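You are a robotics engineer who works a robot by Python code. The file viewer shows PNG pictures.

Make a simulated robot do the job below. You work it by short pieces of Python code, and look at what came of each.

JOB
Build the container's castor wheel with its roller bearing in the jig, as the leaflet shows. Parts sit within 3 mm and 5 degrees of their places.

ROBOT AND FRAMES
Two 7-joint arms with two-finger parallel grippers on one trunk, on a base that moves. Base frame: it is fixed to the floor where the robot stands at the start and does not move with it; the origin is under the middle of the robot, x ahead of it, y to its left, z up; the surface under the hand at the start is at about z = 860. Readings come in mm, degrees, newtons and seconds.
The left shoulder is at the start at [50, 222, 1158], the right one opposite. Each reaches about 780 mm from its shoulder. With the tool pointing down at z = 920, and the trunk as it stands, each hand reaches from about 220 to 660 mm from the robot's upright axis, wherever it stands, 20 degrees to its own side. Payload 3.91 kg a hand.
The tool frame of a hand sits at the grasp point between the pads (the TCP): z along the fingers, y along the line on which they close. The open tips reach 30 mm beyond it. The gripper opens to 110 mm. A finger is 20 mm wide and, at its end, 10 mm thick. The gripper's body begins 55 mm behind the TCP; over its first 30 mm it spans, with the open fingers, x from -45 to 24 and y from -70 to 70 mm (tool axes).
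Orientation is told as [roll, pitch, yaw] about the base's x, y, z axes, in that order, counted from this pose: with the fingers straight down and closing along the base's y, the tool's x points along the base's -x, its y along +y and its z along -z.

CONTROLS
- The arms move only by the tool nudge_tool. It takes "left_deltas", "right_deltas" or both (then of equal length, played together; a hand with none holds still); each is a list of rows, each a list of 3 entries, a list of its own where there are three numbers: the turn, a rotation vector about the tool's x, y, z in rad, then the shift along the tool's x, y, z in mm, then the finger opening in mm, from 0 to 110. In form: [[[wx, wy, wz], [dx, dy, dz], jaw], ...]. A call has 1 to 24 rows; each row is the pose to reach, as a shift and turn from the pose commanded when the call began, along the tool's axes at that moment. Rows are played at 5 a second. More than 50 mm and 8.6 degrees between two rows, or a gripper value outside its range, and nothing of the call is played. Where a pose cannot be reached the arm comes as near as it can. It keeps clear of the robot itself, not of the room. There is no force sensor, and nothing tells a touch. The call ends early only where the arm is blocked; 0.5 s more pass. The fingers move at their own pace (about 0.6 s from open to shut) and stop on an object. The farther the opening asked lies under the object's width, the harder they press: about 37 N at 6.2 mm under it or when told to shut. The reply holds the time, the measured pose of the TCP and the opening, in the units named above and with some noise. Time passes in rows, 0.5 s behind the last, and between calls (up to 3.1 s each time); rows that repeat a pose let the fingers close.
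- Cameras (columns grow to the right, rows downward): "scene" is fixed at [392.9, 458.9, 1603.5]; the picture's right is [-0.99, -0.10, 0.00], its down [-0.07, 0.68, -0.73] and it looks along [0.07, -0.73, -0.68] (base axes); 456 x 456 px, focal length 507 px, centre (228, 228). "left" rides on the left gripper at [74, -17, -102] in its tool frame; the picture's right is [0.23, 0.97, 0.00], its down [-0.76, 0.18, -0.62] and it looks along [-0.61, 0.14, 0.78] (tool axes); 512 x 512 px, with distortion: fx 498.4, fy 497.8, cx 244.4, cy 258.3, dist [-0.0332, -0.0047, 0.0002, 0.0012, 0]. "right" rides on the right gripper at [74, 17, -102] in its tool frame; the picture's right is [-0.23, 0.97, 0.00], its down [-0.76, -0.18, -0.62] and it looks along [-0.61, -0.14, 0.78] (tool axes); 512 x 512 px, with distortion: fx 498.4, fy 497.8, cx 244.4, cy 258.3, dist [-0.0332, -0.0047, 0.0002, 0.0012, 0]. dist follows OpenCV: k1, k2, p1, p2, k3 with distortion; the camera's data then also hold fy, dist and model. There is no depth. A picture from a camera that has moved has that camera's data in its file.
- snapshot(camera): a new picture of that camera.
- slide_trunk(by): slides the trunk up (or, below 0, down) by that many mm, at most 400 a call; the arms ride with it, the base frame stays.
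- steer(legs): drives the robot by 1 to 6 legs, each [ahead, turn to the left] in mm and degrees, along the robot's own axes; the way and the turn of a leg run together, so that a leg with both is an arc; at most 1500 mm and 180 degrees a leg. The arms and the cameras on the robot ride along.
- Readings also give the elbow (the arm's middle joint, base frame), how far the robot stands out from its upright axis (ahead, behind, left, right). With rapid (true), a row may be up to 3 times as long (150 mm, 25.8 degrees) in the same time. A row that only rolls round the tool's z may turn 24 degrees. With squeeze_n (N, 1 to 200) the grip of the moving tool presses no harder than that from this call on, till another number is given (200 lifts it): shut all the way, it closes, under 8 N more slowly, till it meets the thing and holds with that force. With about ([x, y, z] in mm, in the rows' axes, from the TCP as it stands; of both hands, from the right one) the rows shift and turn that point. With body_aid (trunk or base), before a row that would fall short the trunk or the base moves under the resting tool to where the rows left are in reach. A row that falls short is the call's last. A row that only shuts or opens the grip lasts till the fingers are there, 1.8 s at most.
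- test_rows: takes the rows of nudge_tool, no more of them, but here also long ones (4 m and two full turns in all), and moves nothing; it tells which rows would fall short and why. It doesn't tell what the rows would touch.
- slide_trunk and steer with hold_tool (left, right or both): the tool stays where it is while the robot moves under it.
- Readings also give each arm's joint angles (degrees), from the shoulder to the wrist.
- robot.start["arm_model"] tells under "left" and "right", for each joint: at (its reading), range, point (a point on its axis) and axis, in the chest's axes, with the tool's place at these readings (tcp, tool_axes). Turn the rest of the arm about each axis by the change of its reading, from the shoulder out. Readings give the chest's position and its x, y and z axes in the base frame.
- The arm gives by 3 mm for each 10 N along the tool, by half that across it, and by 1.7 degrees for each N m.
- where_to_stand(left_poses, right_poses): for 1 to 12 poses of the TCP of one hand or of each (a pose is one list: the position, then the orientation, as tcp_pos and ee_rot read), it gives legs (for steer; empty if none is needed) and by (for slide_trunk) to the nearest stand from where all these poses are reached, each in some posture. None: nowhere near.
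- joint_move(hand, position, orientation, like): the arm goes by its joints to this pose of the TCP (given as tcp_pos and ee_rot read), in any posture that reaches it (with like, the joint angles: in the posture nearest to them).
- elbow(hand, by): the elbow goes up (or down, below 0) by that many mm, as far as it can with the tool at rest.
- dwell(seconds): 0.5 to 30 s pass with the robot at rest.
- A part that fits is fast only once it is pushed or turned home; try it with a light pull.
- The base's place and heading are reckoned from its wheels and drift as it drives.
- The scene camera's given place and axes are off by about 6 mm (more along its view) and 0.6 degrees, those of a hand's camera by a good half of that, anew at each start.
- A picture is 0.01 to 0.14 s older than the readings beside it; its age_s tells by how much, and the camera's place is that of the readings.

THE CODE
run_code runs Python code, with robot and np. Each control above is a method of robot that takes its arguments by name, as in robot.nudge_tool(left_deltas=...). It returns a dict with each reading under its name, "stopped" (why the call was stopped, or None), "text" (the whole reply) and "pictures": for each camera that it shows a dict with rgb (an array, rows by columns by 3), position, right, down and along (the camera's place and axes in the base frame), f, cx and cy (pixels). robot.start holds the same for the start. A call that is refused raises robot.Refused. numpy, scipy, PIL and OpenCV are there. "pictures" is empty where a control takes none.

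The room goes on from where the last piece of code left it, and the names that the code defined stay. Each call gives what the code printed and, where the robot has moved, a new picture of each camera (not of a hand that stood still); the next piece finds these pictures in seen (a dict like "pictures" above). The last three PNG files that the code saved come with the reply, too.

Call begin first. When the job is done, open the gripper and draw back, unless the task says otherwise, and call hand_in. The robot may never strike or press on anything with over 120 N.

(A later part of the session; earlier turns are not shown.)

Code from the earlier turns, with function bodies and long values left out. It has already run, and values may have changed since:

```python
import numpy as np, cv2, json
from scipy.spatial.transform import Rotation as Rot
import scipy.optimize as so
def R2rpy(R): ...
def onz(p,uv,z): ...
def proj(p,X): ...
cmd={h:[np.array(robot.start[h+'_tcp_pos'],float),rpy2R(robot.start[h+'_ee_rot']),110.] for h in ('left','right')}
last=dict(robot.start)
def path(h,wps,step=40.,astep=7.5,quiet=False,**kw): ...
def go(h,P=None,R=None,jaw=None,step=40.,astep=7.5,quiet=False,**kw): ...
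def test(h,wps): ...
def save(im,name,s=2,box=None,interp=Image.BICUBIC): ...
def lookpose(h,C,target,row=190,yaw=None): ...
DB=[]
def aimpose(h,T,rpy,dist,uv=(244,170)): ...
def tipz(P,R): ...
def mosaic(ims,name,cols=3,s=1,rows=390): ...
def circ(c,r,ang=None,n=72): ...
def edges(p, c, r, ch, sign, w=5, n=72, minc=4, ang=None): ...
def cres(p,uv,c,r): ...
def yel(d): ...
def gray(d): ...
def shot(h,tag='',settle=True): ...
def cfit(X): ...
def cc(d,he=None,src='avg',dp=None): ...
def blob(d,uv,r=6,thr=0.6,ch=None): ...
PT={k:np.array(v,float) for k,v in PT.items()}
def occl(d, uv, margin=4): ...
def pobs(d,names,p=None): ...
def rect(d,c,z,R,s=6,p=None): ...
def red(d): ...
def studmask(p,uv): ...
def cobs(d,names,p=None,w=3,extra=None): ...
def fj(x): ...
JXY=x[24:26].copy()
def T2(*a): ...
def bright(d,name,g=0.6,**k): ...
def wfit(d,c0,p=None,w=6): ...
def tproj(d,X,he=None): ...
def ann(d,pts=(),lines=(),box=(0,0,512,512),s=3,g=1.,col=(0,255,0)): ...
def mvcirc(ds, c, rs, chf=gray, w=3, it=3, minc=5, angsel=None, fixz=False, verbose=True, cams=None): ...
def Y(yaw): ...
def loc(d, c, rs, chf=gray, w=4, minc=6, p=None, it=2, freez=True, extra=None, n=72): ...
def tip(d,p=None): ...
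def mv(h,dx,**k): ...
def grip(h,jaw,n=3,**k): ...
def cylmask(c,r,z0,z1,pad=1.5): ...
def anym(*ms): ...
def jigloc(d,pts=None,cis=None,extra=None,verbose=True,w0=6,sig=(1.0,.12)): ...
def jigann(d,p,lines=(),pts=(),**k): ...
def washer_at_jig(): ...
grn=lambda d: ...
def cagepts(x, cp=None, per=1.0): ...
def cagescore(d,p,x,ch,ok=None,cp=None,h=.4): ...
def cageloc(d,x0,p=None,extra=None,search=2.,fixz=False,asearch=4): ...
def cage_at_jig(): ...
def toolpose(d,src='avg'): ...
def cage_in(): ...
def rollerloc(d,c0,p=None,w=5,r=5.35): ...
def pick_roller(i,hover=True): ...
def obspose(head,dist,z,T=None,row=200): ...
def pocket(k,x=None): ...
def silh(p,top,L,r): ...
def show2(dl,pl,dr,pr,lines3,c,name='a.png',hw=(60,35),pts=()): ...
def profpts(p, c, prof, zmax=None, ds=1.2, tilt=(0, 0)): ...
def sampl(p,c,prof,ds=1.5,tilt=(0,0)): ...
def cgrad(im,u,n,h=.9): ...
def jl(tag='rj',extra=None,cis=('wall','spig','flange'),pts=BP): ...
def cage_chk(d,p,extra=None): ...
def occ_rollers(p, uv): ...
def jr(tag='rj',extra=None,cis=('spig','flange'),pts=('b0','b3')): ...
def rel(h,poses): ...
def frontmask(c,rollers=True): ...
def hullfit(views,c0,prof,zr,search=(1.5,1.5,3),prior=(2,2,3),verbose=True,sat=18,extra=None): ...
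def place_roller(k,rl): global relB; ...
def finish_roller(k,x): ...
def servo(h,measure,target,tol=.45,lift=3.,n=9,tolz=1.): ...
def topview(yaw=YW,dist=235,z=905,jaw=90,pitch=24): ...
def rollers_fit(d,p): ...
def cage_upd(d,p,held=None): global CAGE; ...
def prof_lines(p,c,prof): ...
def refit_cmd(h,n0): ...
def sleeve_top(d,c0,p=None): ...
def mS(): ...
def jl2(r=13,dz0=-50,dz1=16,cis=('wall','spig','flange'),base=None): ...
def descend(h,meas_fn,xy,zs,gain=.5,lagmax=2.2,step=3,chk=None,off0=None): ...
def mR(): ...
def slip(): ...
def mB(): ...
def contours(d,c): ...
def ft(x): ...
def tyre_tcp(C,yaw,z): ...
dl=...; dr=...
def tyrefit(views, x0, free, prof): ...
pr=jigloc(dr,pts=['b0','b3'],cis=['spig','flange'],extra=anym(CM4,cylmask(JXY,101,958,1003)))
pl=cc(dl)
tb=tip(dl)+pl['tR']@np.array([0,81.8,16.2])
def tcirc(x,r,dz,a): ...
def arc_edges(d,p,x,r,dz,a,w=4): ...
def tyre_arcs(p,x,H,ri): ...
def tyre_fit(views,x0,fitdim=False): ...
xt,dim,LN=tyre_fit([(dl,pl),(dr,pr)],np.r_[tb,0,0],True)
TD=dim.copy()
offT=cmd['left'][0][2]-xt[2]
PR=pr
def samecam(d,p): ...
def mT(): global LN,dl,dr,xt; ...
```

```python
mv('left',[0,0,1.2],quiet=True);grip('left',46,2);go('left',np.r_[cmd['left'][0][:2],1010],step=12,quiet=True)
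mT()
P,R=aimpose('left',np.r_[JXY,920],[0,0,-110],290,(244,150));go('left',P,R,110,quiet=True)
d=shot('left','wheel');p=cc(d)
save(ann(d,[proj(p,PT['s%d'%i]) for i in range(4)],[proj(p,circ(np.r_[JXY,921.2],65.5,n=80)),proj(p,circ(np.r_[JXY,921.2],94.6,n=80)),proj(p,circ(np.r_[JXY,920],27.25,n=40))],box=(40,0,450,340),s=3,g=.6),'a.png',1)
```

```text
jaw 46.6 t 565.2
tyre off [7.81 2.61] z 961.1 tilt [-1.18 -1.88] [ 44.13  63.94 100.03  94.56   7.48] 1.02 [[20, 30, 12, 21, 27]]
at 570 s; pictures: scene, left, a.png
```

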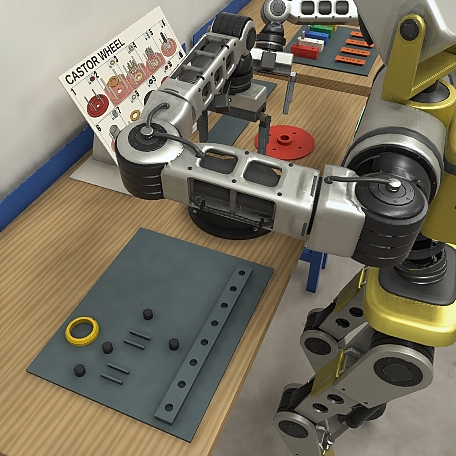

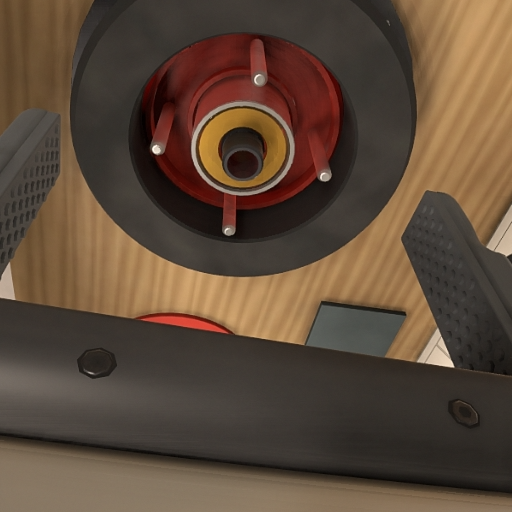

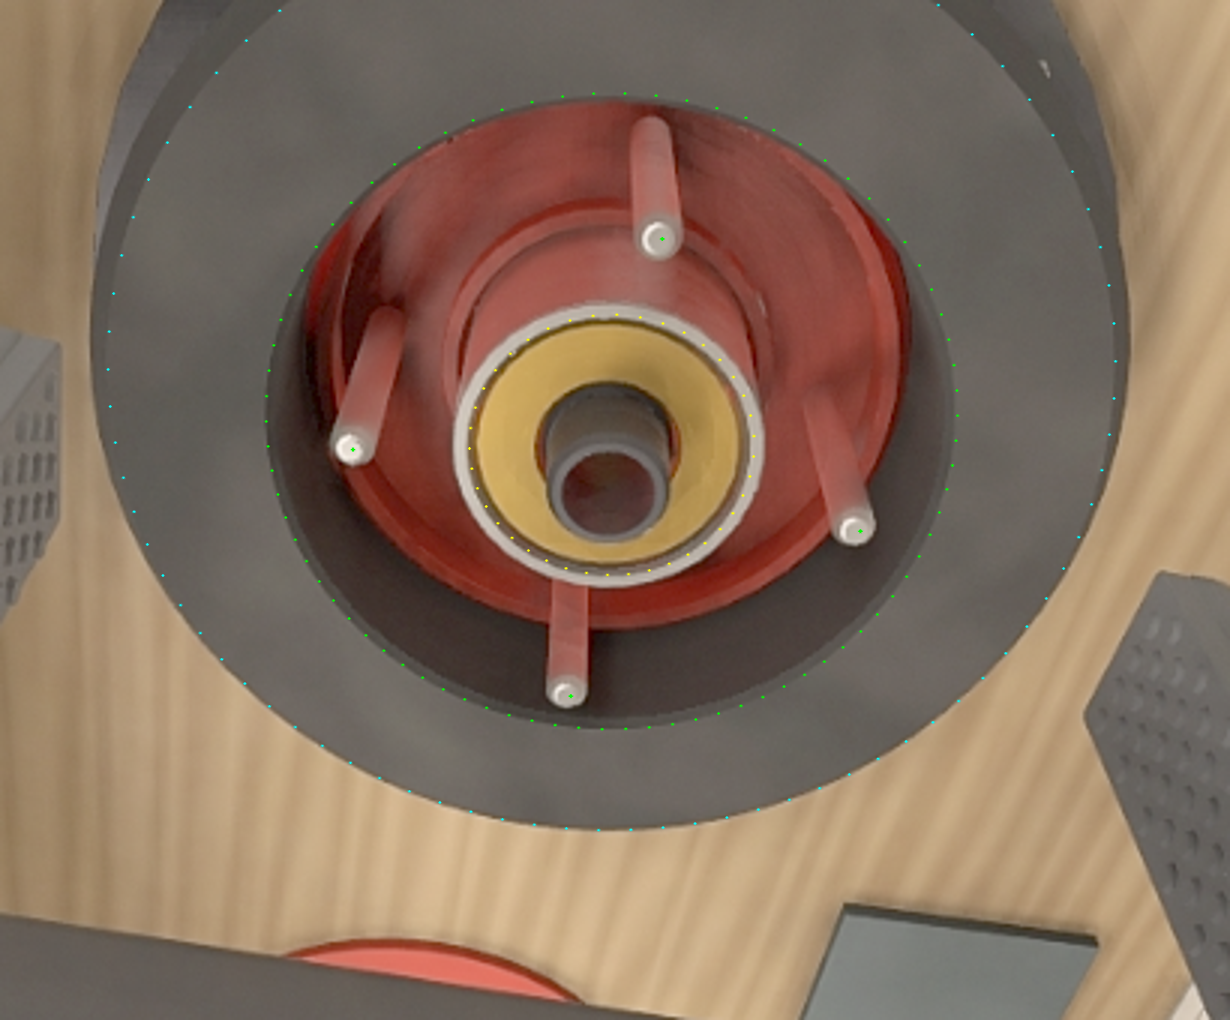

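```python
go('left',[520,-170,1060],Y(-110),quiet=True)
R2=np.array([362,-652,872.])
V=[aimpose('right',R2,r,d_,uv) for r,d_,uv in[([0,0,90],300,(244,160)),([0,0,40],280,(244,160)),([0,8,-10],280,(244,160)),([0,0,-60],280,(244,160)),([0,-25,-80],300,(244,220))]]
for P,R in V: print(P,tipz(P,R))
t=test('right',V);n0=len(DB)
if 'every' in t['text']:
    go('right',cmd['right'][0]+[0,0,30],Y(95),quiet=True)
    for P,R in V:
        go('right',P,R,quiet=True);d=shot('right','rim2');print(d['q'])
    mosaic(DB[n0:],'m.png')
```

```text
[ 347.75 -712.76 1036.2 ] 1006.200127140024
[ 314.52 -675.97 1018.45] 988.4534519973558
[ 333.69 -634.66 1024.23] 993.1346839095418
[ 346.64 -601.08 1018.45] 988.4534519973558
[ 357.92 -506.88  966.17] 934.7512257284582
right hand would fall short: row 5 (row 5: joint 4 at its end (1 is at the shoulder); short by 61.0 mm and 22.0 degrees; the last pose is in reach with the trunk moved by 50.0 mm; with body_aid the robot looks for a place from which the rows are in reach)
at 571 s; pictures: scene, left
```

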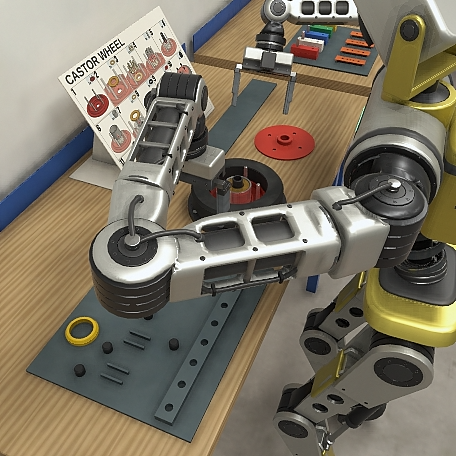

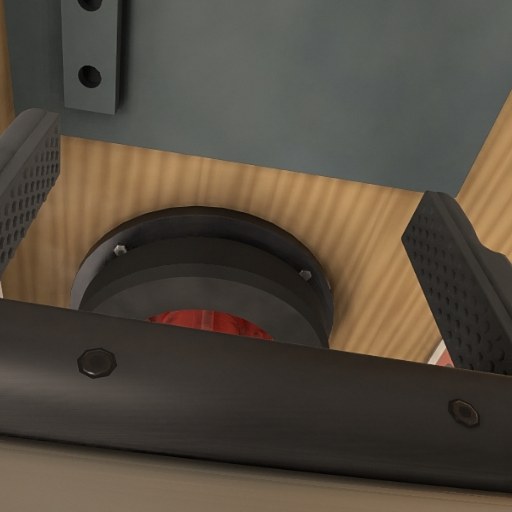

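```python
V=[aimpose('right',R2,[0,-22,125],320,(244,200))]+V[:4];print(V[0][0],tipz(*V[0]))
t=test('right',V);n0=len(DB)
if 'every' in t['text']:
    for P,R in V:
        go('right',P,R,quiet=True);d=shot('right','rim2');print(d['q'])
    mosaic(DB[n0:],'m.png')
```

```text
[ 429.35 -785.31  995.11] 963.5526051943527
every row is in reach
[  73.9   64.7  -66.6   60.9   93.2 -112.3 -142.1]
[ 68.6  94.6 -62.6 115.2  94.2 -94.8 -83.7]
[ 65.  102.3 -63.8 127.3  95.  -88.1 -28.9]
[  63.5   88.8  -58.3  126.2   97.1 -101.4   33.2]
[ 61.8  88.2 -57.  134.   92.7 -94.1  90.9]
at 582 s; pictures: scene, right, m.png
```

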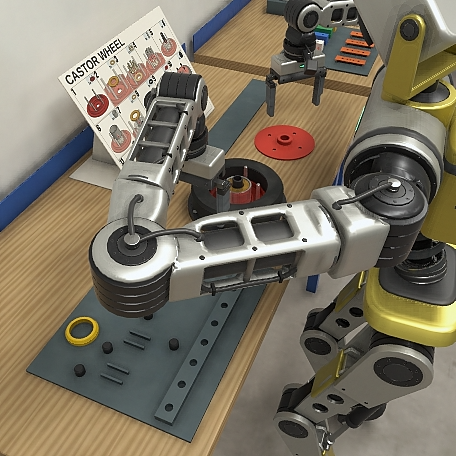

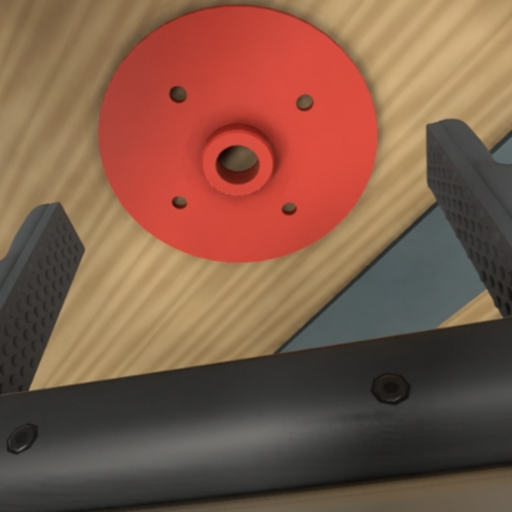

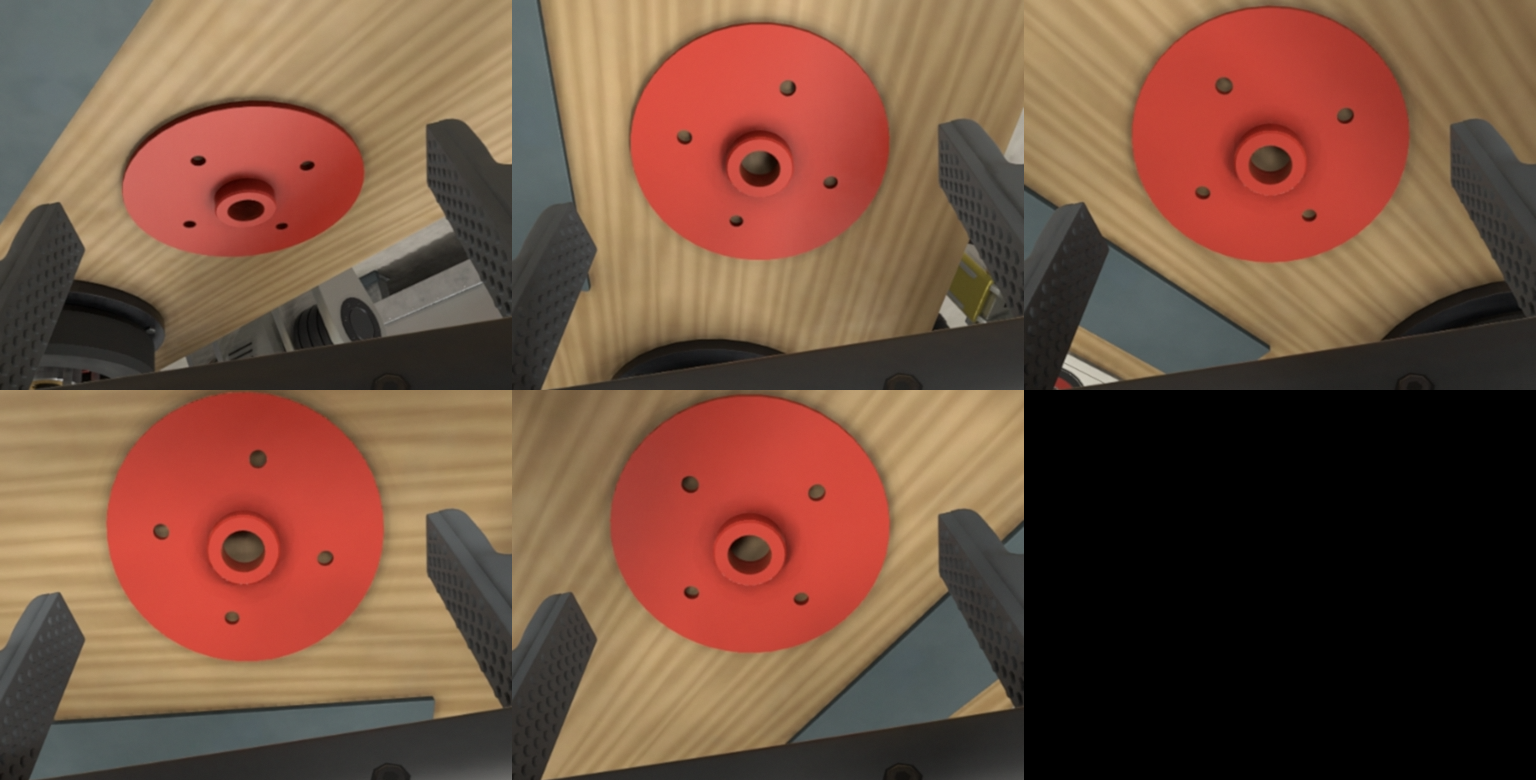

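```python
RV=DB[-5:]
hs=[]
for uvs in([(178,94),(161,141),(178,192)],):pass
p=cc(RV[4]);H0=onz(p,np.array([(178,94),(305,102),(289,208),(179,202)],float),866);print(H0,H0.mean(0))
c0=H0.mean(0);a0=np.degrees(np.arctan2(*(H0[0,:2]-c0[:2])[::-1]));print(a0,np.linalg.norm(H0-c0,axis=1))
rg=lambda d:d['rgb'][...,0].astype(float)-d['rgb'][...,1]
def holes(x,Rh=47.2): return [np.r_[x[:2]+Rh*np.array([np.cos(t),np.sin(t)]),x[2]] for t in np.radians(x[3]+90*np.arange(4))]
RD=np.array([78,4.9,47.2,12.3,20,12.])  # outer r, hole r, hole circle, bore r, hub r, hub height
def rimobs(d,p,x,D,w=4,extra=None):
    O=[];ch=red(d)
    def add(kind,c,r,chn,sg,ang=None,n=40,minc=4):
        uv,a=edges(p,c,r,chn,sg,w=w,n=n,ang=ang,minc=minc)
        if len(uv):
            ok=~occl(d,uv)
            if extra is not None: ok&=~extra(p,uv)
            if ok.sum()>3:O.append((kind,uv[ok]))
    ac=np.arctan2(*(p['position'][:2]-x[:2])[::-1])
    add('out',x[:3],D[0],rg(d),-1,ang=ac+np.radians(np.linspace(95,265,50)))
    add('out',x[:3],D[0],ch,-1,ang=ac+np.radians(np.linspace(-60,60,30)))
    for k,h in enumerate(holes(x,D[2])): add(k,h,D[1],ch,1,n=24)
    add('bore',x[:3]+[0,0,D[5]],D[3],ch,1)
    add('hub',x[:3]+[0,0,D[5]],D[4],ch,-1,minc=2.5)
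    return O
def rimres(p,O,x,D):
    out=[]
    for kind,uv in O:
        if kind=='out':out.append(cres(p,uv,x[:3],D[0]))
        elif kind=='bore':out.append(cres(p,uv,x[:3]+[0,0,D[5]],D[3]))
        elif kind=='hub':out.append(cres(p,uv,x[:3]+[0,0,D[5]],D[4]))
        else:out.append(cres(p,uv,holes(x,D[2])[kind],D[1]))
    return np.concatenate(out)/.2
X2=np.r_[c0,a0]
for w in(7,4,3):
    OO=[rimobs(d,cc(d),X2,RD,w) for d in RV]
    s=so.least_squares(lambda y:np.concatenate([rimres(cc(d,dp=y[10+6*i:16+6*i]),O,y[:4],y[4:10]) for i,(d,O) in enumerate(zip(RV,OO))]+[y[10:]/np.tile([.3,.3,.3,.05,.05,.05],5)]),np.r_[X2,RD,np.zeros(30)],loss='cauchy')
    X2=s.x[:4];RD=s.x[4:10];print(X2,RD,np.median(np.abs(s.fun))*.2)
def rimlines(p,x,D): return [proj(p,circ(x[:3],D[0],n=80)),np.vstack([proj(p,circ(h,D[1],n=12)) for h in holes(x,D[2])]),proj(p,circ(x[:3]+[0,0,D[5]],D[3],n=24)),proj(p,circ(x[:3]+[0,0,D[5]],D[4],n=30))]
pp=[cc(d,dp=s.x[10+6*i:16+6*i]) for i,d in enumerate(RV)]
save(np.hstack([ann(RV[0],[],rimlines(pp[0],X2,RD)+[proj(pp[0],circ(X2[:3]-[0,0,5],RD[0],n=60))],box=(110,30,380,300),s=3,g=.8),ann(RV[3],[],rimlines(pp[3],X2,RD),box=(110,0,380,270),s=3,g=.8)]),'a.png',1)
```

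```text
[[ 320.11 -624.01  866.  ]
 [ 384.94 -609.27  866.  ]
 [ 399.24 -673.96  866.  ]
 [ 334.42 -688.72  866.  ]] [ 359.68 -648.99  866.  ]
147.73729782983924 [46.8  47.08 46.79 47.08]
[ 359.84 -649.9   864.82  147.64] [77.85  4.46 47.11 11.93 19.15 11.1 ] 0.05540093086558784
[ 359.84 -649.91  864.87  147.64] [77.85  4.45 47.11 11.92 19.16 11.1 ] 0.06086676010812653
[ 359.86 -649.92  864.89  147.64] [77.84  4.45 47.11 11.92 19.15 11.1 ] 0.05893602730568581
at 582 s; pictures: a.png
```

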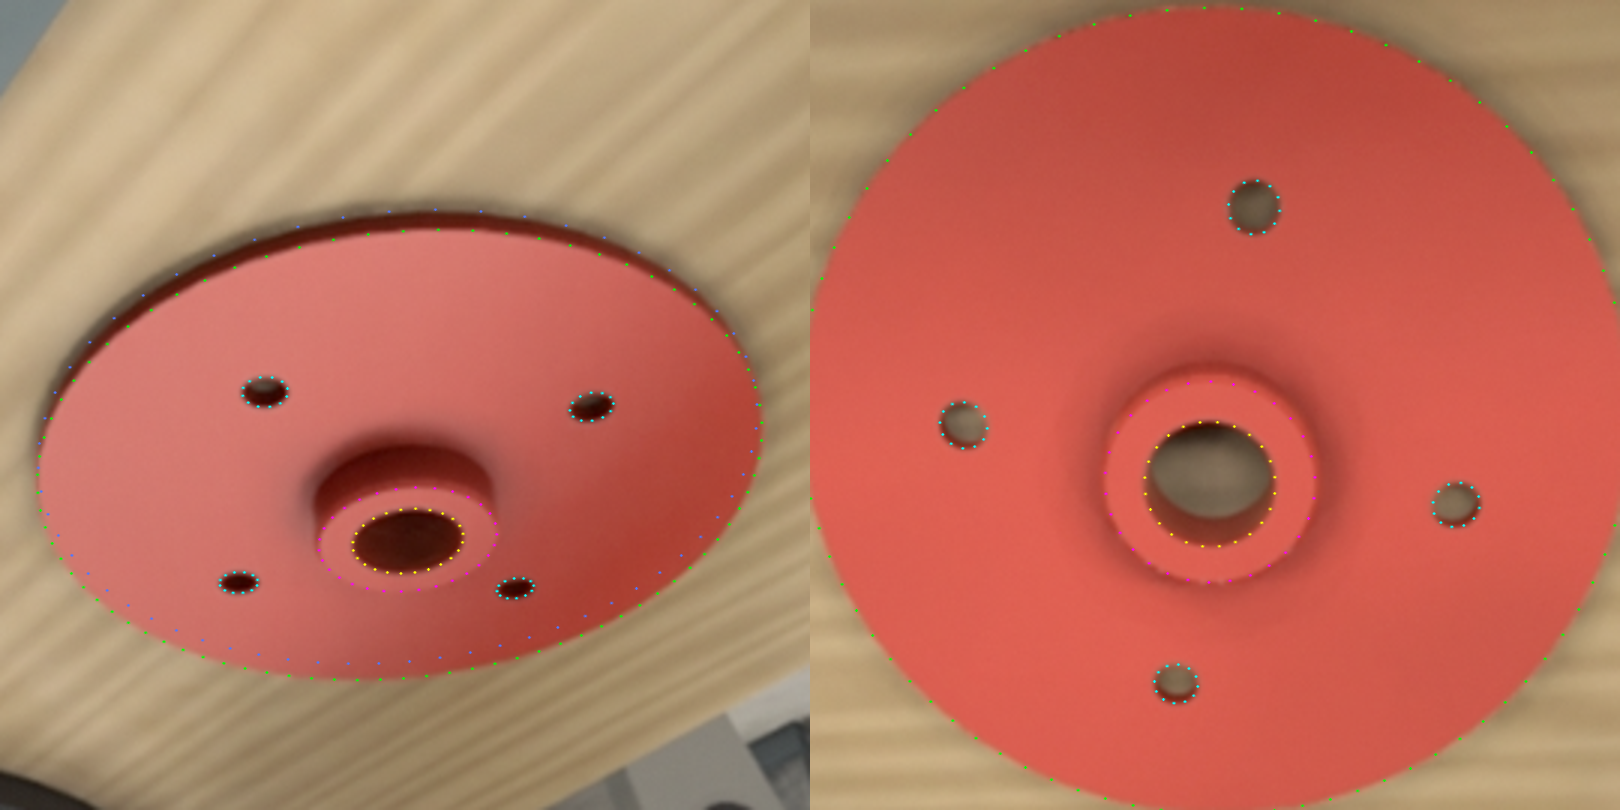

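```python
def obsposeL(head,dist,z,T,row=190):
    T=np.array(T,float);C=np.r_[T[:2]-dist*np.array([np.cos(np.radians(head)),np.sin(np.radians(head))]),z]
    P,R=lookpose('left',C,T,row=row)
    tips=np.array([P+R@np.array([x,y,30]) for x in(-10,10) for y in(-65,0,65)])
    print(P,R2rpy(R),'tips z',tips[:,2].min().round(),'r',np.linalg.norm(tips[:,:2]-JXY,axis=1).min().round());return P,R
OL=obsposeL(-95,265,1075,np.r_[JXY,930],row=180)
t=test('left',[OL])
if 'every' in t['text']: go('left',*OL);print(last['left_joint angles'])
YR=12.65
path('right',[(np.r_[X2[:2],1000],Y(YR),56),(np.r_[X2[:2],920],None,None,12)],step=30)
def rimloc(d,p,x0,extra=None,ws=(6,3),fixz=False):
    x=np.array(x0,float)
    for w in ws:
        O=rimobs(d,p,x,RD,w,extra)
        s=so.least_squares(lambda y:np.r_[rimres(p,O,y,RD),(y[2]-x0[2])/(.01 if fixz else 3)],x,loss='cauchy');x=s.x
    print('  rim',x,round(np.median(np.abs(s.fun))*.2,3),[(k,len(u)) for k,u in O]);return x
d=shot('right','rim2');x=rimloc(d,cc(d),X2);print(x[:3]-tip(d))
```

```text
[ 471.48 -245.4  1028.01] [   7.99  -30.72 -110.33] tips z 990.0 r 123.0
every row is in reach
left pos [ 469.7 -245.2 1027. ] rot [   8.1  -30.6 -110.4] jaw 110.0 | err [-1.78  0.2  -1.01] [ 0.08 -0.13 -0.01] t 583.8
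[77.7, 47.3, -77.0, 134.4, 83.4, -67.2, -7.0]
right pos [ 358.9 -650.   919.7] rot [-0.2  0.3 12.7] jaw 56.6 | err [-0.96 -0.08 -0.3 ] [-0.26  0.25  0.05] t 587.5
  rim [ 359.37 -649.09  864.96  147.54] 0.097 [('out', 27), ('out', 6), (0, 24), (1, 24), (2, 23), ('bore', 40), ('hub', 25)]
[  0.08   1.2  -24.25]
at 588 s; pictures: scene, right, left
```

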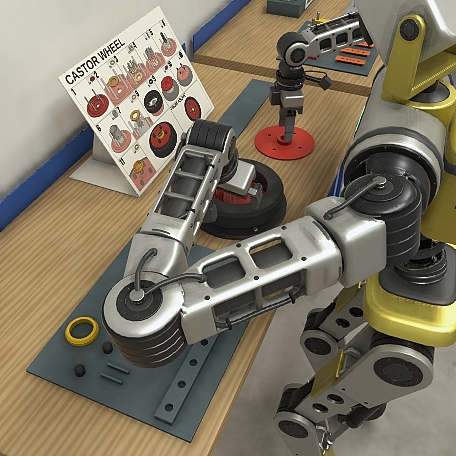

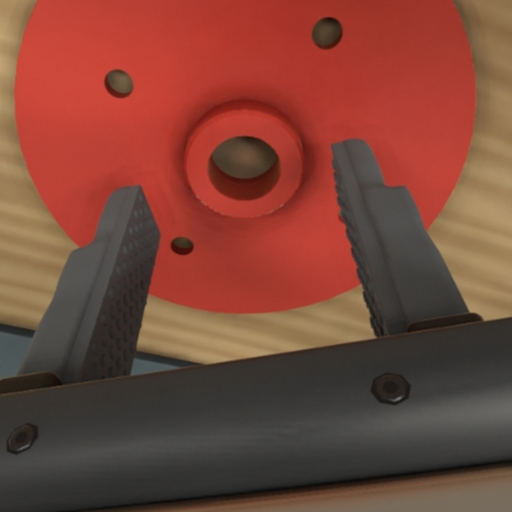

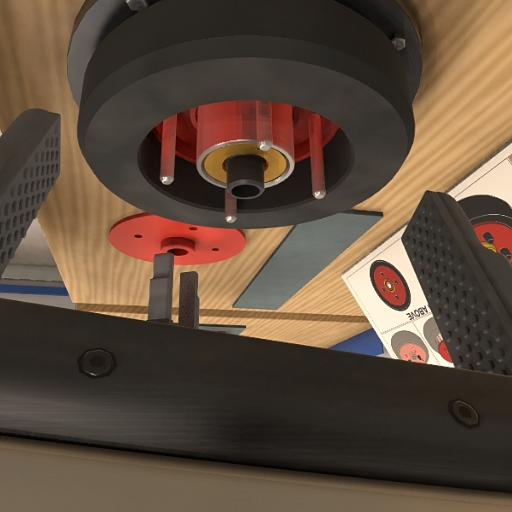

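```python
mv('right',x[:3]-tip(d)+[0,0,3],step=7,quiet=True)
for i in range(5):
    d=shot('right','rim2');x=rimloc(d,cc(d),x);r_=x[:3]-tip(d);print(cmd['right'][0],r_)
    if r_[2]>-.35 and np.linalg.norm(r_[:2])<.8:break
    mv('right',np.r_[r_[:2]*.6,max(r_[2]+.1,-1.6)],quiet=True)
assert np.linalg.norm(r_[:2])<1.5
grip('right',0,squeeze_n=40)
mv('right',[0,0,20],step=5,quiet=True)
d=shot('right','rim2');x=rimloc(d,cc(d),x+[0,0,20,0]);print(cc(d)['tR'].T@(x[:3]-tip(d)),x[3]-R2rpy(cc(d)['tR'])[2])
save(ann(d,[],rimlines(cc(d),x,RD),box=(0,0,512,400),s=2.5,g=.8),'a.png',1)
```

```text
rim [ 359.89 -649.6   865.07  147.59] 0.112 [('out', 18), ('out', 4), (0, 24), (1, 24), (2, 16), ('bore', 40), ('hub', 29)]
[ 359.94 -648.72  898.75] [-0.21 -0.78 -2.55]
  rim [ 359.37 -649.22  864.89  147.59] 0.112 [('out', 14), ('out', 4), (0, 24), (1, 24), (2, 18), ('bore', 40), ('hub', 29)]
[ 359.81 -649.18  897.15] [-0.32  0.23 -0.58]
  rim [ 359.26 -649.2   864.7   147.59] 0.103 [('out', 14), ('out', 4), (0, 24), (1, 24), (2, 18), ('bore', 40), ('hub', 28)]
[ 359.62 -649.05  896.67] [-0.36  0.21 -0.61]
  rim [ 359.21 -649.69  865.13  147.56] 0.11 [('out', 11), ('out', 4), (0, 24), (1, 24), (2, 15), ('bore', 40), ('hub', 29)]
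[ 359.4  -648.92  896.16] [-0.22 -0.87  0.39]
  rim [ 359.07 -649.37  865.64  147.59] 0.109 [('out', 14), ('out', 4), (0, 24), (1, 24), (2, 18), ('bore', 40), ('hub', 28)]
[ 359.26 -649.45  896.64] [-0.34  0.23 -0.63]
jaw 39.5 t 594.7
  rim [ 359.07 -649.88  886.56  147.6 ] 0.116 [('out', 14), ('out', 4), (0, 23), (1, 24), ('bore', 40), ('hub', 14)]
[ 0.27  0.16 -0.46] 134.93188238699886
at 596 s; pictures: scene, right, a.png
```

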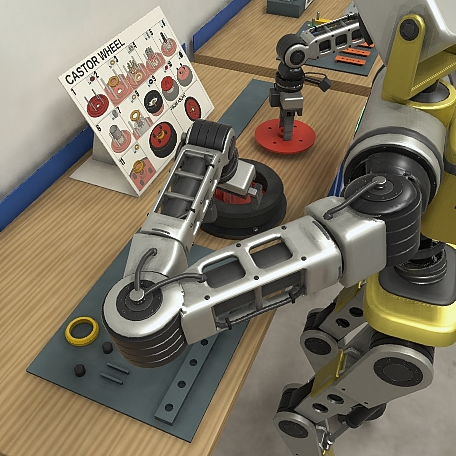

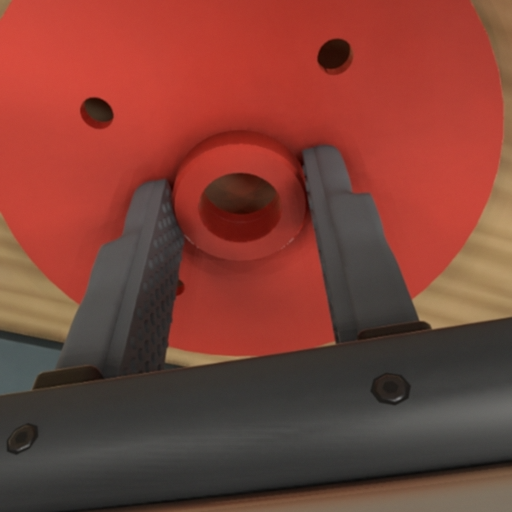

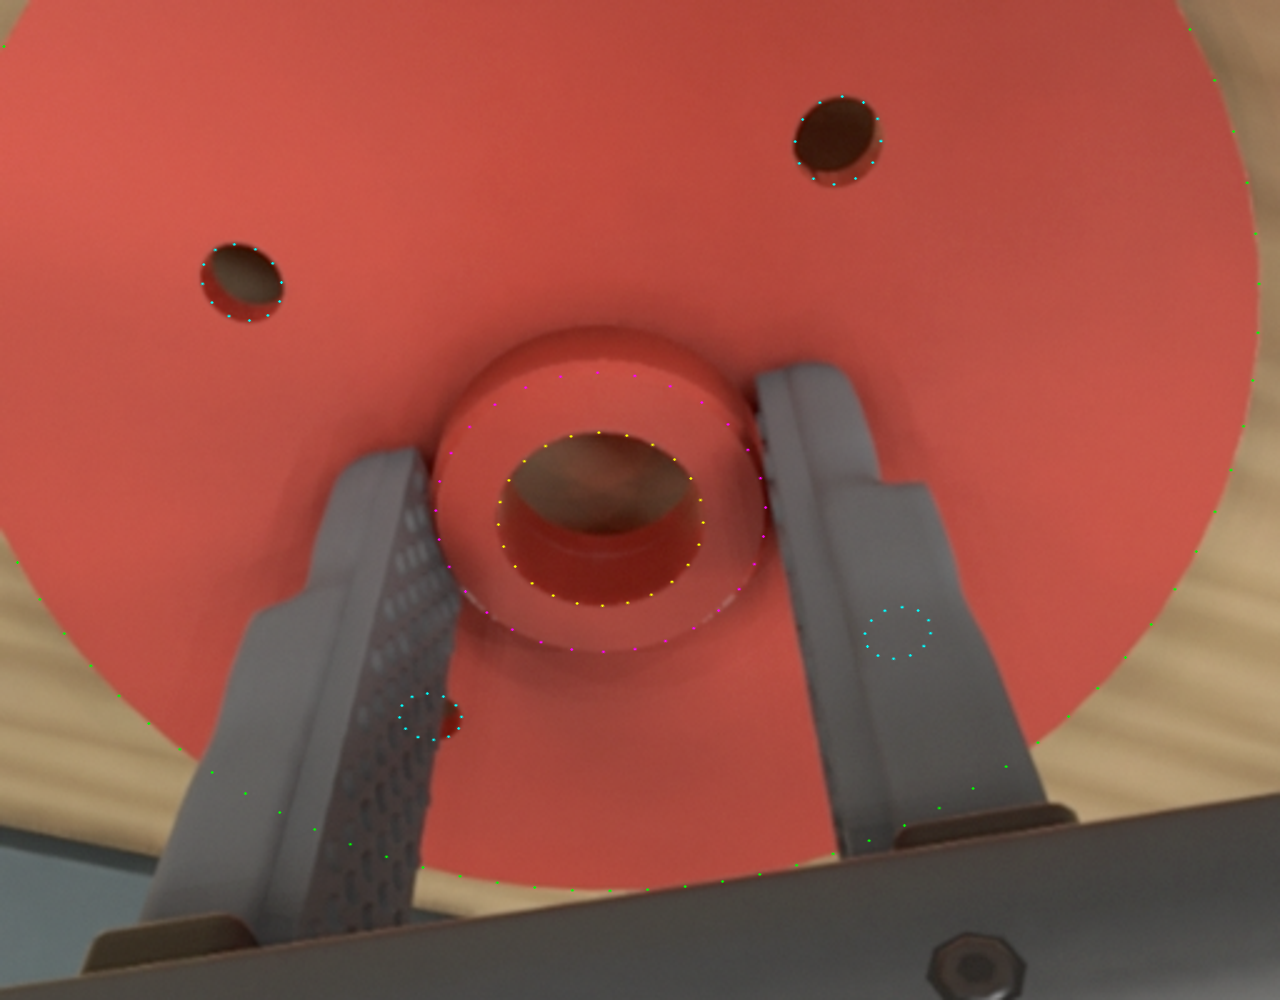

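```python
REG=[d for d in DB if d['tag']=='reg'];cams=[cc(d,dp=d['dp']) for d in REG]
sq=lambda d:255*(gray(d)/255)**.5
SLc,r_=mvcirc(REG,np.r_[JXY+[.4,-.2],936.9],[[8.5,0,1]],chf=sq,w=3,minc=3,cams=cams);print(SLc[:2]-JXY)
RAc,rr2=mvcirc(REG,np.r_[JXY+[.4,-.2],920],[[30.05,0,-1]],chf=grn,w=3,minc=4,cams=cams);print(RAc[:2]-JXY)
STP=[(3.95,-14),(3.95,-1.7),(2.4,0)]
def wheelloc(d,circles,studs=(0,1,2,3),zr=(-12,0),extra=None,sig=(1.2,.12),verbose=True,dp0=None):
    # circles: [(centre,r,channel fn,sign,(a0,a1) degrees from the camera side)]
    dp=np.zeros(6) if dp0 is None else dp0.copy();im=cv2.GaussianBlur(255*(d['rgb'].astype(np.float32)/255)**.6,(0,0),.7)
    for w in(5,3,2):
        p=cc(d,dp=dp);O=[];S=[]
        for c,r,chf,sg,(a0,a1) in circles:
            ac=np.arctan2(*(p['position'][:2]-c[:2])[::-1]);uv,a=edges(p,c,r,chf(d),sg,w=w,minc=2.5,ang=ac+np.radians(np.linspace(a0,a1,int(max(20,(a1-a0)*r/200)))))
            if len(uv):
                ok=~occl(d,uv)
                if extra is not None: ok&=~extra(p,uv)
                if ok.sum()>3:O.append((c,r,uv[ok]))
        for i in studs:
            c=PT['s%d'%i]
            if (c-p['position'])@p['along']<30: continue
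            u,n,z=sampl(p,c,STP,2.);ok=(z>=zr[0])&(z<=zr[1]+1e-6)&(u.min(1)>w+3)&(u.max(1)<508-w)&~occl(d,u,w+1)
            if extra is not None: ok&=~extra(p,u)
            if ok.sum()<4:continue
            u,n=u[ok],n[ok];ss=np.arange(-w,w+.01,.25);G=np.array([cgrad(im,u+k*n,n) for k in ss]);j=G.argmax(0);g=(G.max(0)>4)&(j>0)&(j<len(ss)-1)
            S.append((c,proj(p,c),n[g],ss[j][g]))
        def f(x):
            q=cc(d,dp=x);out=[x[:3]/sig[0],x[3:]/sig[1]]
            out+=[cres(q,uv,c,r)/.25 for c,r,uv in O];out+=[(n@(proj(q,c)-u0)-o)/.7 for c,u0,n,o in S]
            return np.concatenate(out)
        s=so.least_squares(f,dp,loss='cauchy');dp=s.x
    p=cc(d,dp=dp);d['dp']=dp
    if verbose:print('  wheel dp',dp,[(round(r),len(uv),round(float(np.median(np.abs(cres(p,uv,c,r)))),2)) for c,r,uv in O],[(len(n),round(float(np.median(np.abs(n@(proj(p,c)-u0)-o))),2)) for c,u0,n,o in S if len(n)])
    return p
dl=shot('left','obs')
WC=[(SLc,r_[0],sq,1,(0,355)),(RAc,rr2[0],grn,-1,(0,355))]
PL=wheelloc(dl,WC)
for r,sg,rng in((94.56,0,(-70,70)),(65.5,0,(110,250))):
    pass
xt,_,_=tyre_fit([(dict(dl,h='right',jaw=110),PL)],np.r_[JXY+[.5,-.3],877.2,0,0]) if False else (None,None,None)
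save(ann(dl,[],[np.vstack([sampl(PL,PT['s%d'%i],STP,3)[0] for i in range(4)]),proj(PL,circ(SLc,r_[0],n=24)),proj(PL,circ(RAc,rr2[0],n=60))],box=(140,110,350,240),s=7,g=.7),'a.png',1)
```

```text
c [ 459.17 -391.44  937.37] r [8.44] views [248, 249, 250, 251, 253, 254, 255] rms 0.3 off 0.66
[0.26 0.27]
c [ 459.05 -391.77  921.02] r [29.72] views [248, 249, 250, 251, 253, 254, 255] rms 0.15 off 0.52
[ 0.14 -0.06]
  wheel dp [ 0.27  0.61  0.79 -0.04  0.03  0.12] [(8, 20, 0.12), (30, 44, 0.13)] [(24, 0.48), (24, 0.51), (24, 0.25), (19, 0.47)]
at 597 s; pictures: scene, a.png
```

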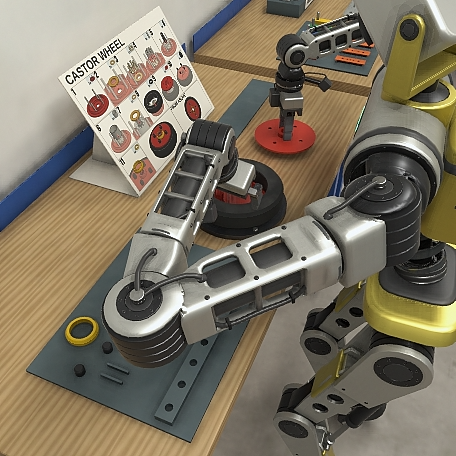

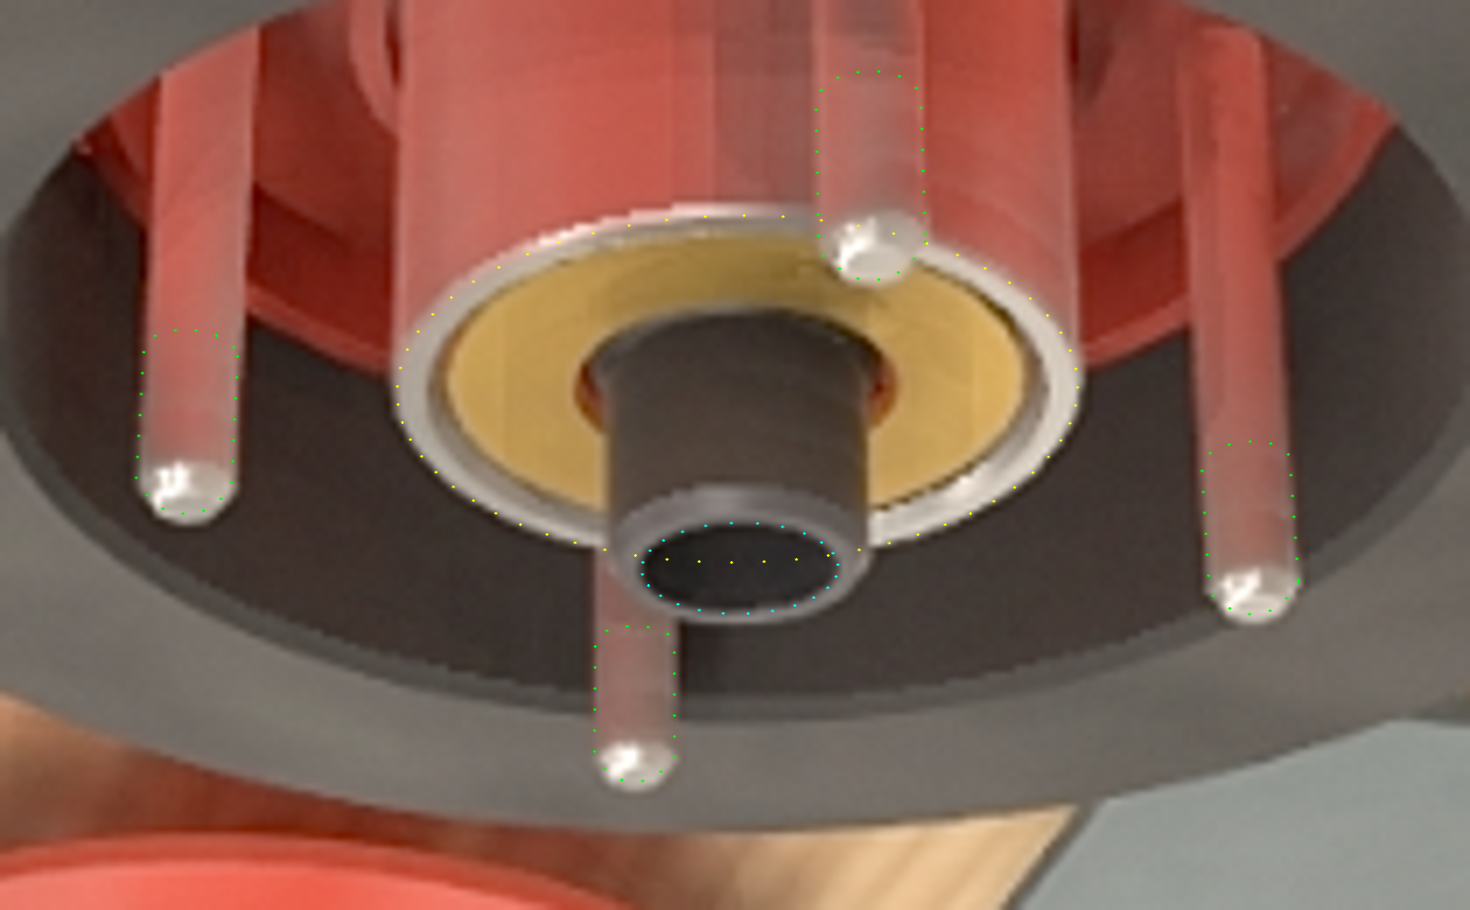

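```python
STP=[(4.03,-14),(4.03,-1.0),(2.4,.8)]
PL=wheelloc(dl,WC);DL0=dl
def tyre_top(d,p,c0):
    O=[]
    for r,a0,a1,sg in((94.56,-85,85,-1),(94.56,120,240,1),(65.5,100,260,1)):
        ac=np.arctan2(*(p['position'][:2]-c0[:2])[::-1]);uv,a=edges(p,c0,r,sq(d),sg,w=3,minc=1.2,ang=ac+np.radians(np.linspace(a0,a1,50)));ok=~occl(d,uv);O.append((r,uv[ok]))
    s=so.least_squares(lambda y:np.concatenate([cres(p,uv,y[:3],r+y[3+(r<70)])/.2 for r,uv in O]+[[(y[2]-921.2)/.1]]),np.r_[c0,0,0],loss='cauchy');print(s.x[:2]-JXY,s.x[2:],[len(u) for r,u in O],np.median(np.abs(s.fun))*.2);return s.x
TT=tyre_top(dl,PL,np.r_[JXY+[.3,-.2],921.2])
dw=[d for d in DB if d['tag']=='wheel'][0];pw=wheelloc(dw,WC);TT2=tyre_top(dw,pw,np.r_[JXY+[.3,-.2],921.2])
YJ=27.6
wp=[(np.r_[cmd['right'][0][:2],995],None,None,15),(np.r_[JXY,995],Y(YJ)),(np.r_[JXY,979],None,None,5)]
t=test('right',wp+[(np.r_[JXY,955],None)])
if 'every' in t['text']:
    path('right',wp,step=20);dr=shot('right','rimj');dl=shot('left','rimj',settle=False)
    pr=cc(dr);xr=rimloc(dr,pr,np.r_[tip(dr)+[0,0,.4],162.55]);pl=cc(dl,dp=DL0['dp']);pl=samecam(dl,PL);xl=rimloc(dl,pl,xr,ws=(5,3))
    print(xr[:2]-JXY,xl[:2]-JXY)
    save(np.vstack([ann(dl,[],rimlines(pl,xl,RD)+[proj(pl,circ(TT[:3],94.56+TT[3],n=120))],box=(40,20,460,300),s=3,g=.7),ann(dr,[],rimlines(pr,xr,RD)+[np.vstack([proj(pr,circ(PT['s%d'%i]+[0,0,.8],2.4,n=12)) for i in range(4)]+[proj(pr,circ(SLc,8.44,n=24))])],box=(40,0,460,280),s=3,g=.7)]),'a.png',1)
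```

```text
wheel dp [0.18 0.58 1.18 0.05 0.02 0.15] [(8, 20, 0.19), (30, 45, 0.14)] [(20, 0.26), (21, 0.25), (20, 0.23), (18, 0.22)]
[ 0.52 -0.13] [921.2    0.66   0.2 ] [47, 36, 40] 0.07737152725994889
  wheel dp [ 0.66  0.73  1.72 -0.02 -0.02  0.16] [(8, 20, 0.15), (30, 52, 0.06)] [(19, 0.25), (15, 0.28), (19, 0.25), (20, 0.01)]
[ 0.41 -0.3 ] [921.2    0.78   0.26] [28, 50, 41] 0.03508017344752545
every row is in reach
right pos [ 460.4 -391.3  978.6] rot [-0.1  0.2 27.4] jaw 39.5 | err [ 1.49  0.41 -0.4 ] [-0.18  0.13 -0.2 ] t 602.0
  rim [ 459.24 -391.57  948.73  162.33] 0.134 [('out', 14), ('out', 4), (0, 24), (1, 24), ('bore', 40), ('hub', 14)]
  rim [ 459.63 -392.02  948.64  162.44] 0.139 [('out', 38), ('out', 28), (0, 24), (2, 24), (3, 24), ('bore', 24), ('hub', 14)]
[0.33 0.14] [ 0.72 -0.3 ]
at 603 s; pictures: scene, right, a.png
```

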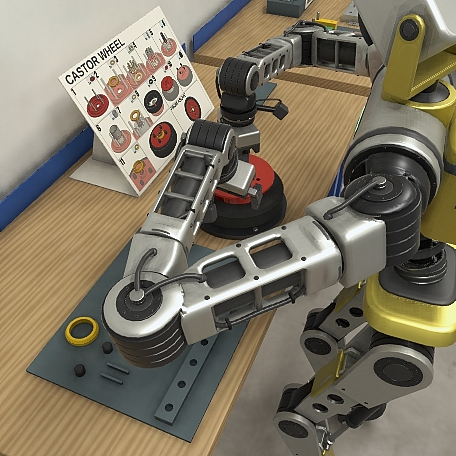

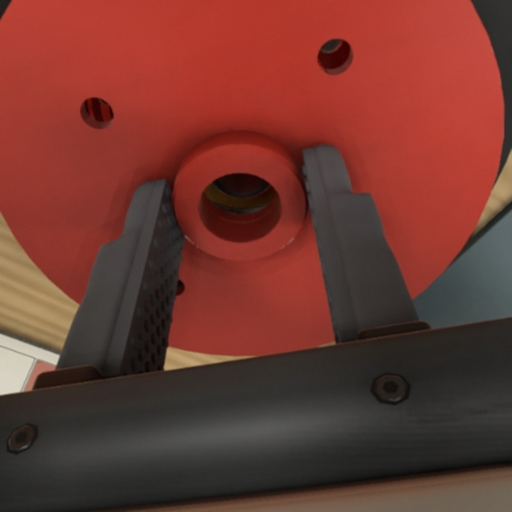

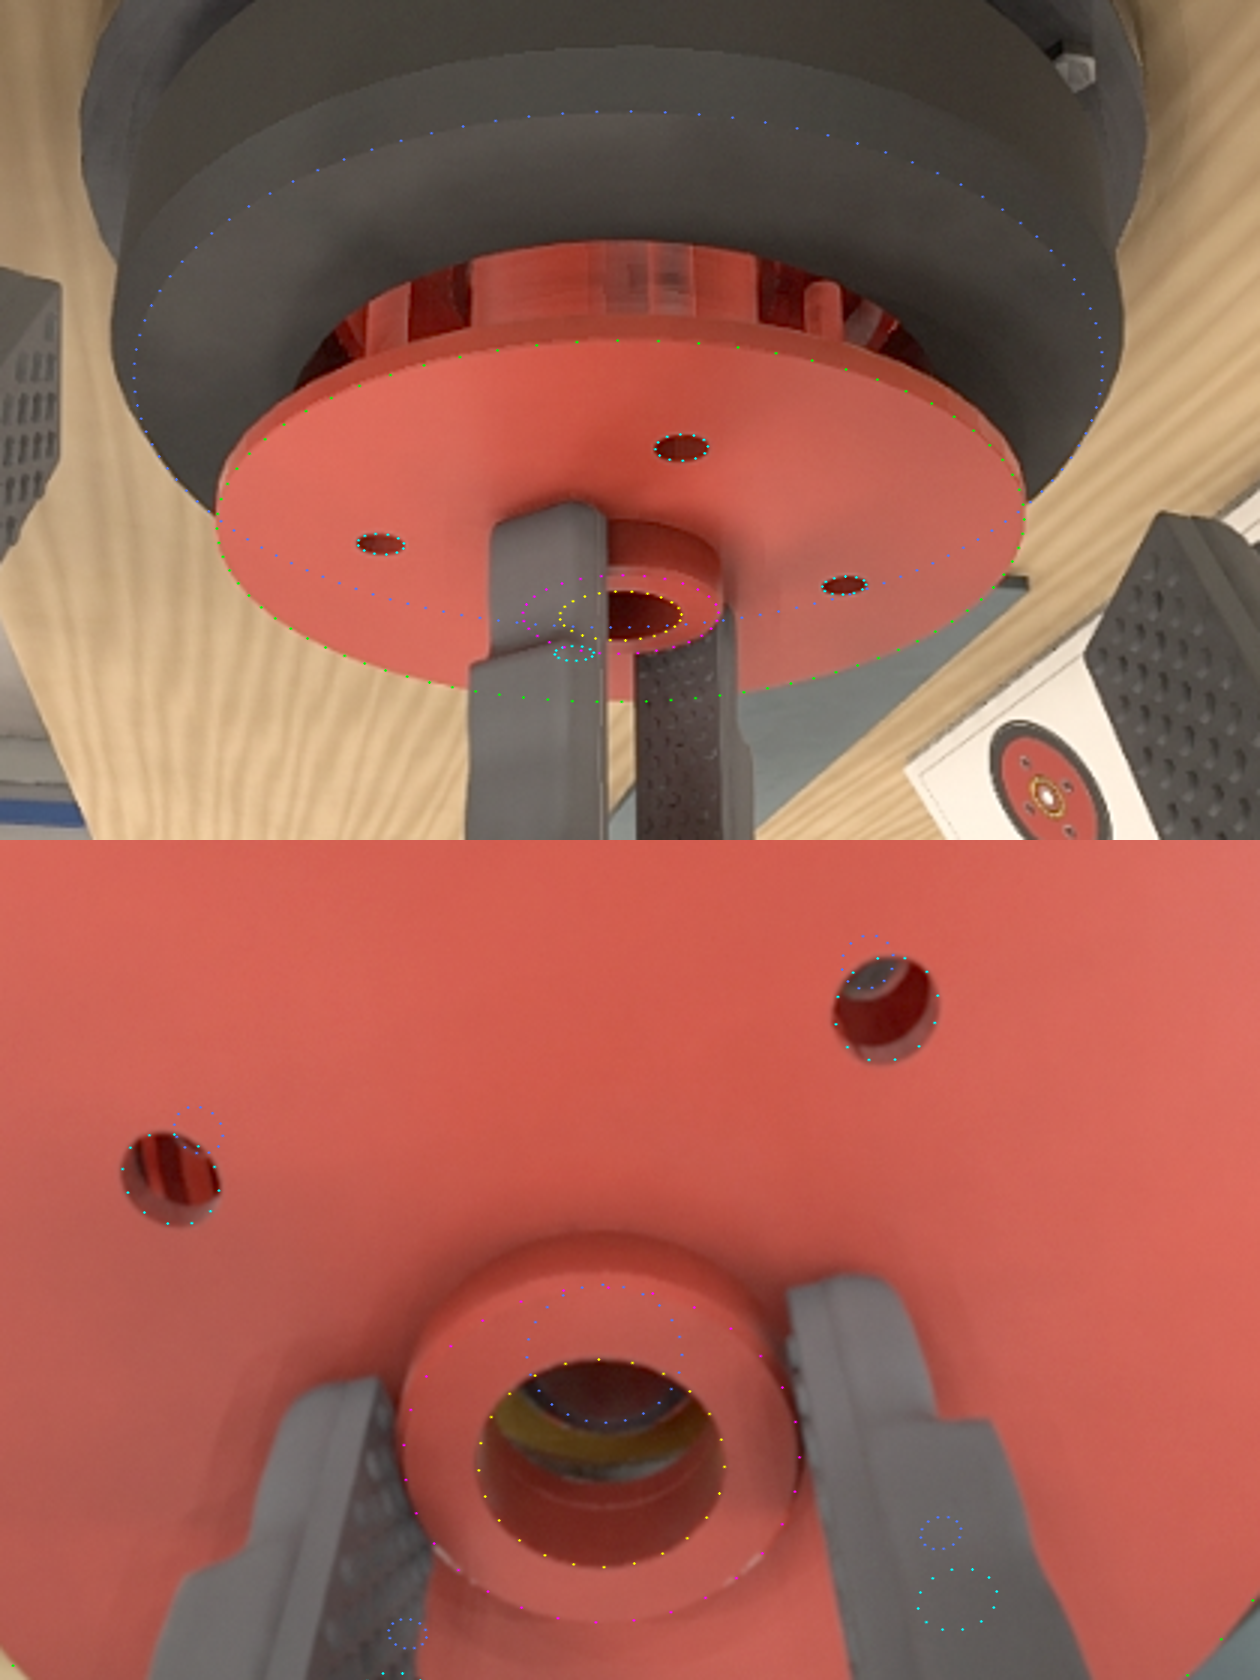

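```python
TYC=np.r_[JXY+[.5,-.15],921.2]
XP=xl.copy();offR=cmd['right'][0][2]-xl[2]
def mP(show=False):
    global XP,dl,dr,pl
    dr=shot('right','rimj');dl=shot('left','rimj',settle=False)
    pl=wheelloc(dl,[(TYC,95.22,sq,-1,(-85,85))],studs=(),sig=(.3,.04),dp0=DL0['dp'],verbose=False) if False else samecam(dl,PL)
    x0=XP.copy();x0[2]=max(925,cmd['right'][0][2]-offR)
    XP=rimloc(dl,pl,x0,ws=(5,3));return XP[:3]
def shiftL(d):
    a=np.float32(gray(DL0)[0:90,40:460]);b=np.float32(gray(d)[0:90,40:460]);M=np.eye(2,3,dtype=np.float32)
    return cv2.findTransformECC(a,b,M,cv2.MOTION_TRANSLATION)[1][:,2]
print('observer shift px',shiftL(dl))
go('right',R=Y(YJ+.15),quiet=True)
x=servo('right',mP,np.r_[JXY+[.0,.05],943.6],tol=.35,tolz=.8);print('observer shift px',shiftL(dl))
def showP():
    pr=cc(dr);xr=rimloc(dr,pr,np.r_[tip(dr)+[0,0,.4],162.55]);sh=xr[:3]-XP[:3]
    save(np.vstack([ann(dl,[],rimlines(pl,XP,RD),box=(40,20,460,300),s=3,g=.7),ann(dr,[],rimlines(pr,xr,RD)+[np.vstack([proj(pr,circ(PT['s%d'%i]+[0,0,.8]+sh,2.4,n=12)) for i in range(4)]+[proj(pr,circ(SLc+sh,8.44,n=24))])],box=(40,0,460,280),s=3,g=.6)]),'a.png',1)
showP()
```

```text
observer shift px [-2.24 -0.64]
  rim [ 459.82 -392.07  948.41  162.91] 0.13 [('out', 38), ('out', 28), (0, 24), (2, 24), (3, 24), ('bore', 24), ('hub', 15)]
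   err [-0.9   0.41 -4.81]
  rim [ 459.02 -391.2   943.59  162.94] 0.12 [('out', 38), ('out', 28), (0, 24), (2, 24), (3, 24), ('bore', 24), ('hub', 14)]
   err [-0.11 -0.46  0.01]
  rim [ 459.16 -391.3   943.6   162.94] 0.108 [('out', 38), ('out', 27), (0, 24), (2, 24), (3, 24), ('bore', 24), ('hub', 12)]
   err [-0.25 -0.36 -0.  ]
  rim [ 458.74 -392.28  944.61  162.89] 0.124 [('out', 38), ('out', 26), (0, 24), (2, 24), (3, 24), ('bore', 24), ('hub', 18)]
   err [ 0.17  0.62 -1.01]
  rim [ 459.29 -392.11  942.58  162.89] 0.151 [('out', 38), ('out', 27), (0, 24), (2, 24), (3, 24), ('bore', 24), ('hub', 14)]
   err [-0.38  0.44  1.02]
  rim [ 459.41 -391.04  943.68  162.96] 0.12 [('out', 38), ('out', 27), (0, 24), (2, 24), (3, 24), ('bore', 25), ('hub', 14)]
   err [-0.5  -0.62 -0.08]
  rim [ 458.51 -391.08  943.7   162.94] 0.131 [('out', 38), ('out', 26), (0, 24), (2, 24), (3, 24), ('bore', 25), ('hub', 16)]
   err [ 0.4  -0.58 -0.1 ]
  rim [ 458.91 -392.03  943.22  162.95] 0.107 [('out', 38), ('out', 28), (0, 24), (2, 24), (3, 24), ('bore', 24), ('hub', 14)]
   err [-0.    0.37  0.38]
observer shift px [-2.28 -0.86]
  rim [ 458.22 -391.96  943.65  162.74] 0.112 [('out', 14), ('out', 4), (0, 24), (1, 24), ('bore', 40), ('hub', 13)]
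at 612 s; pictures: scene, right, a.png
```

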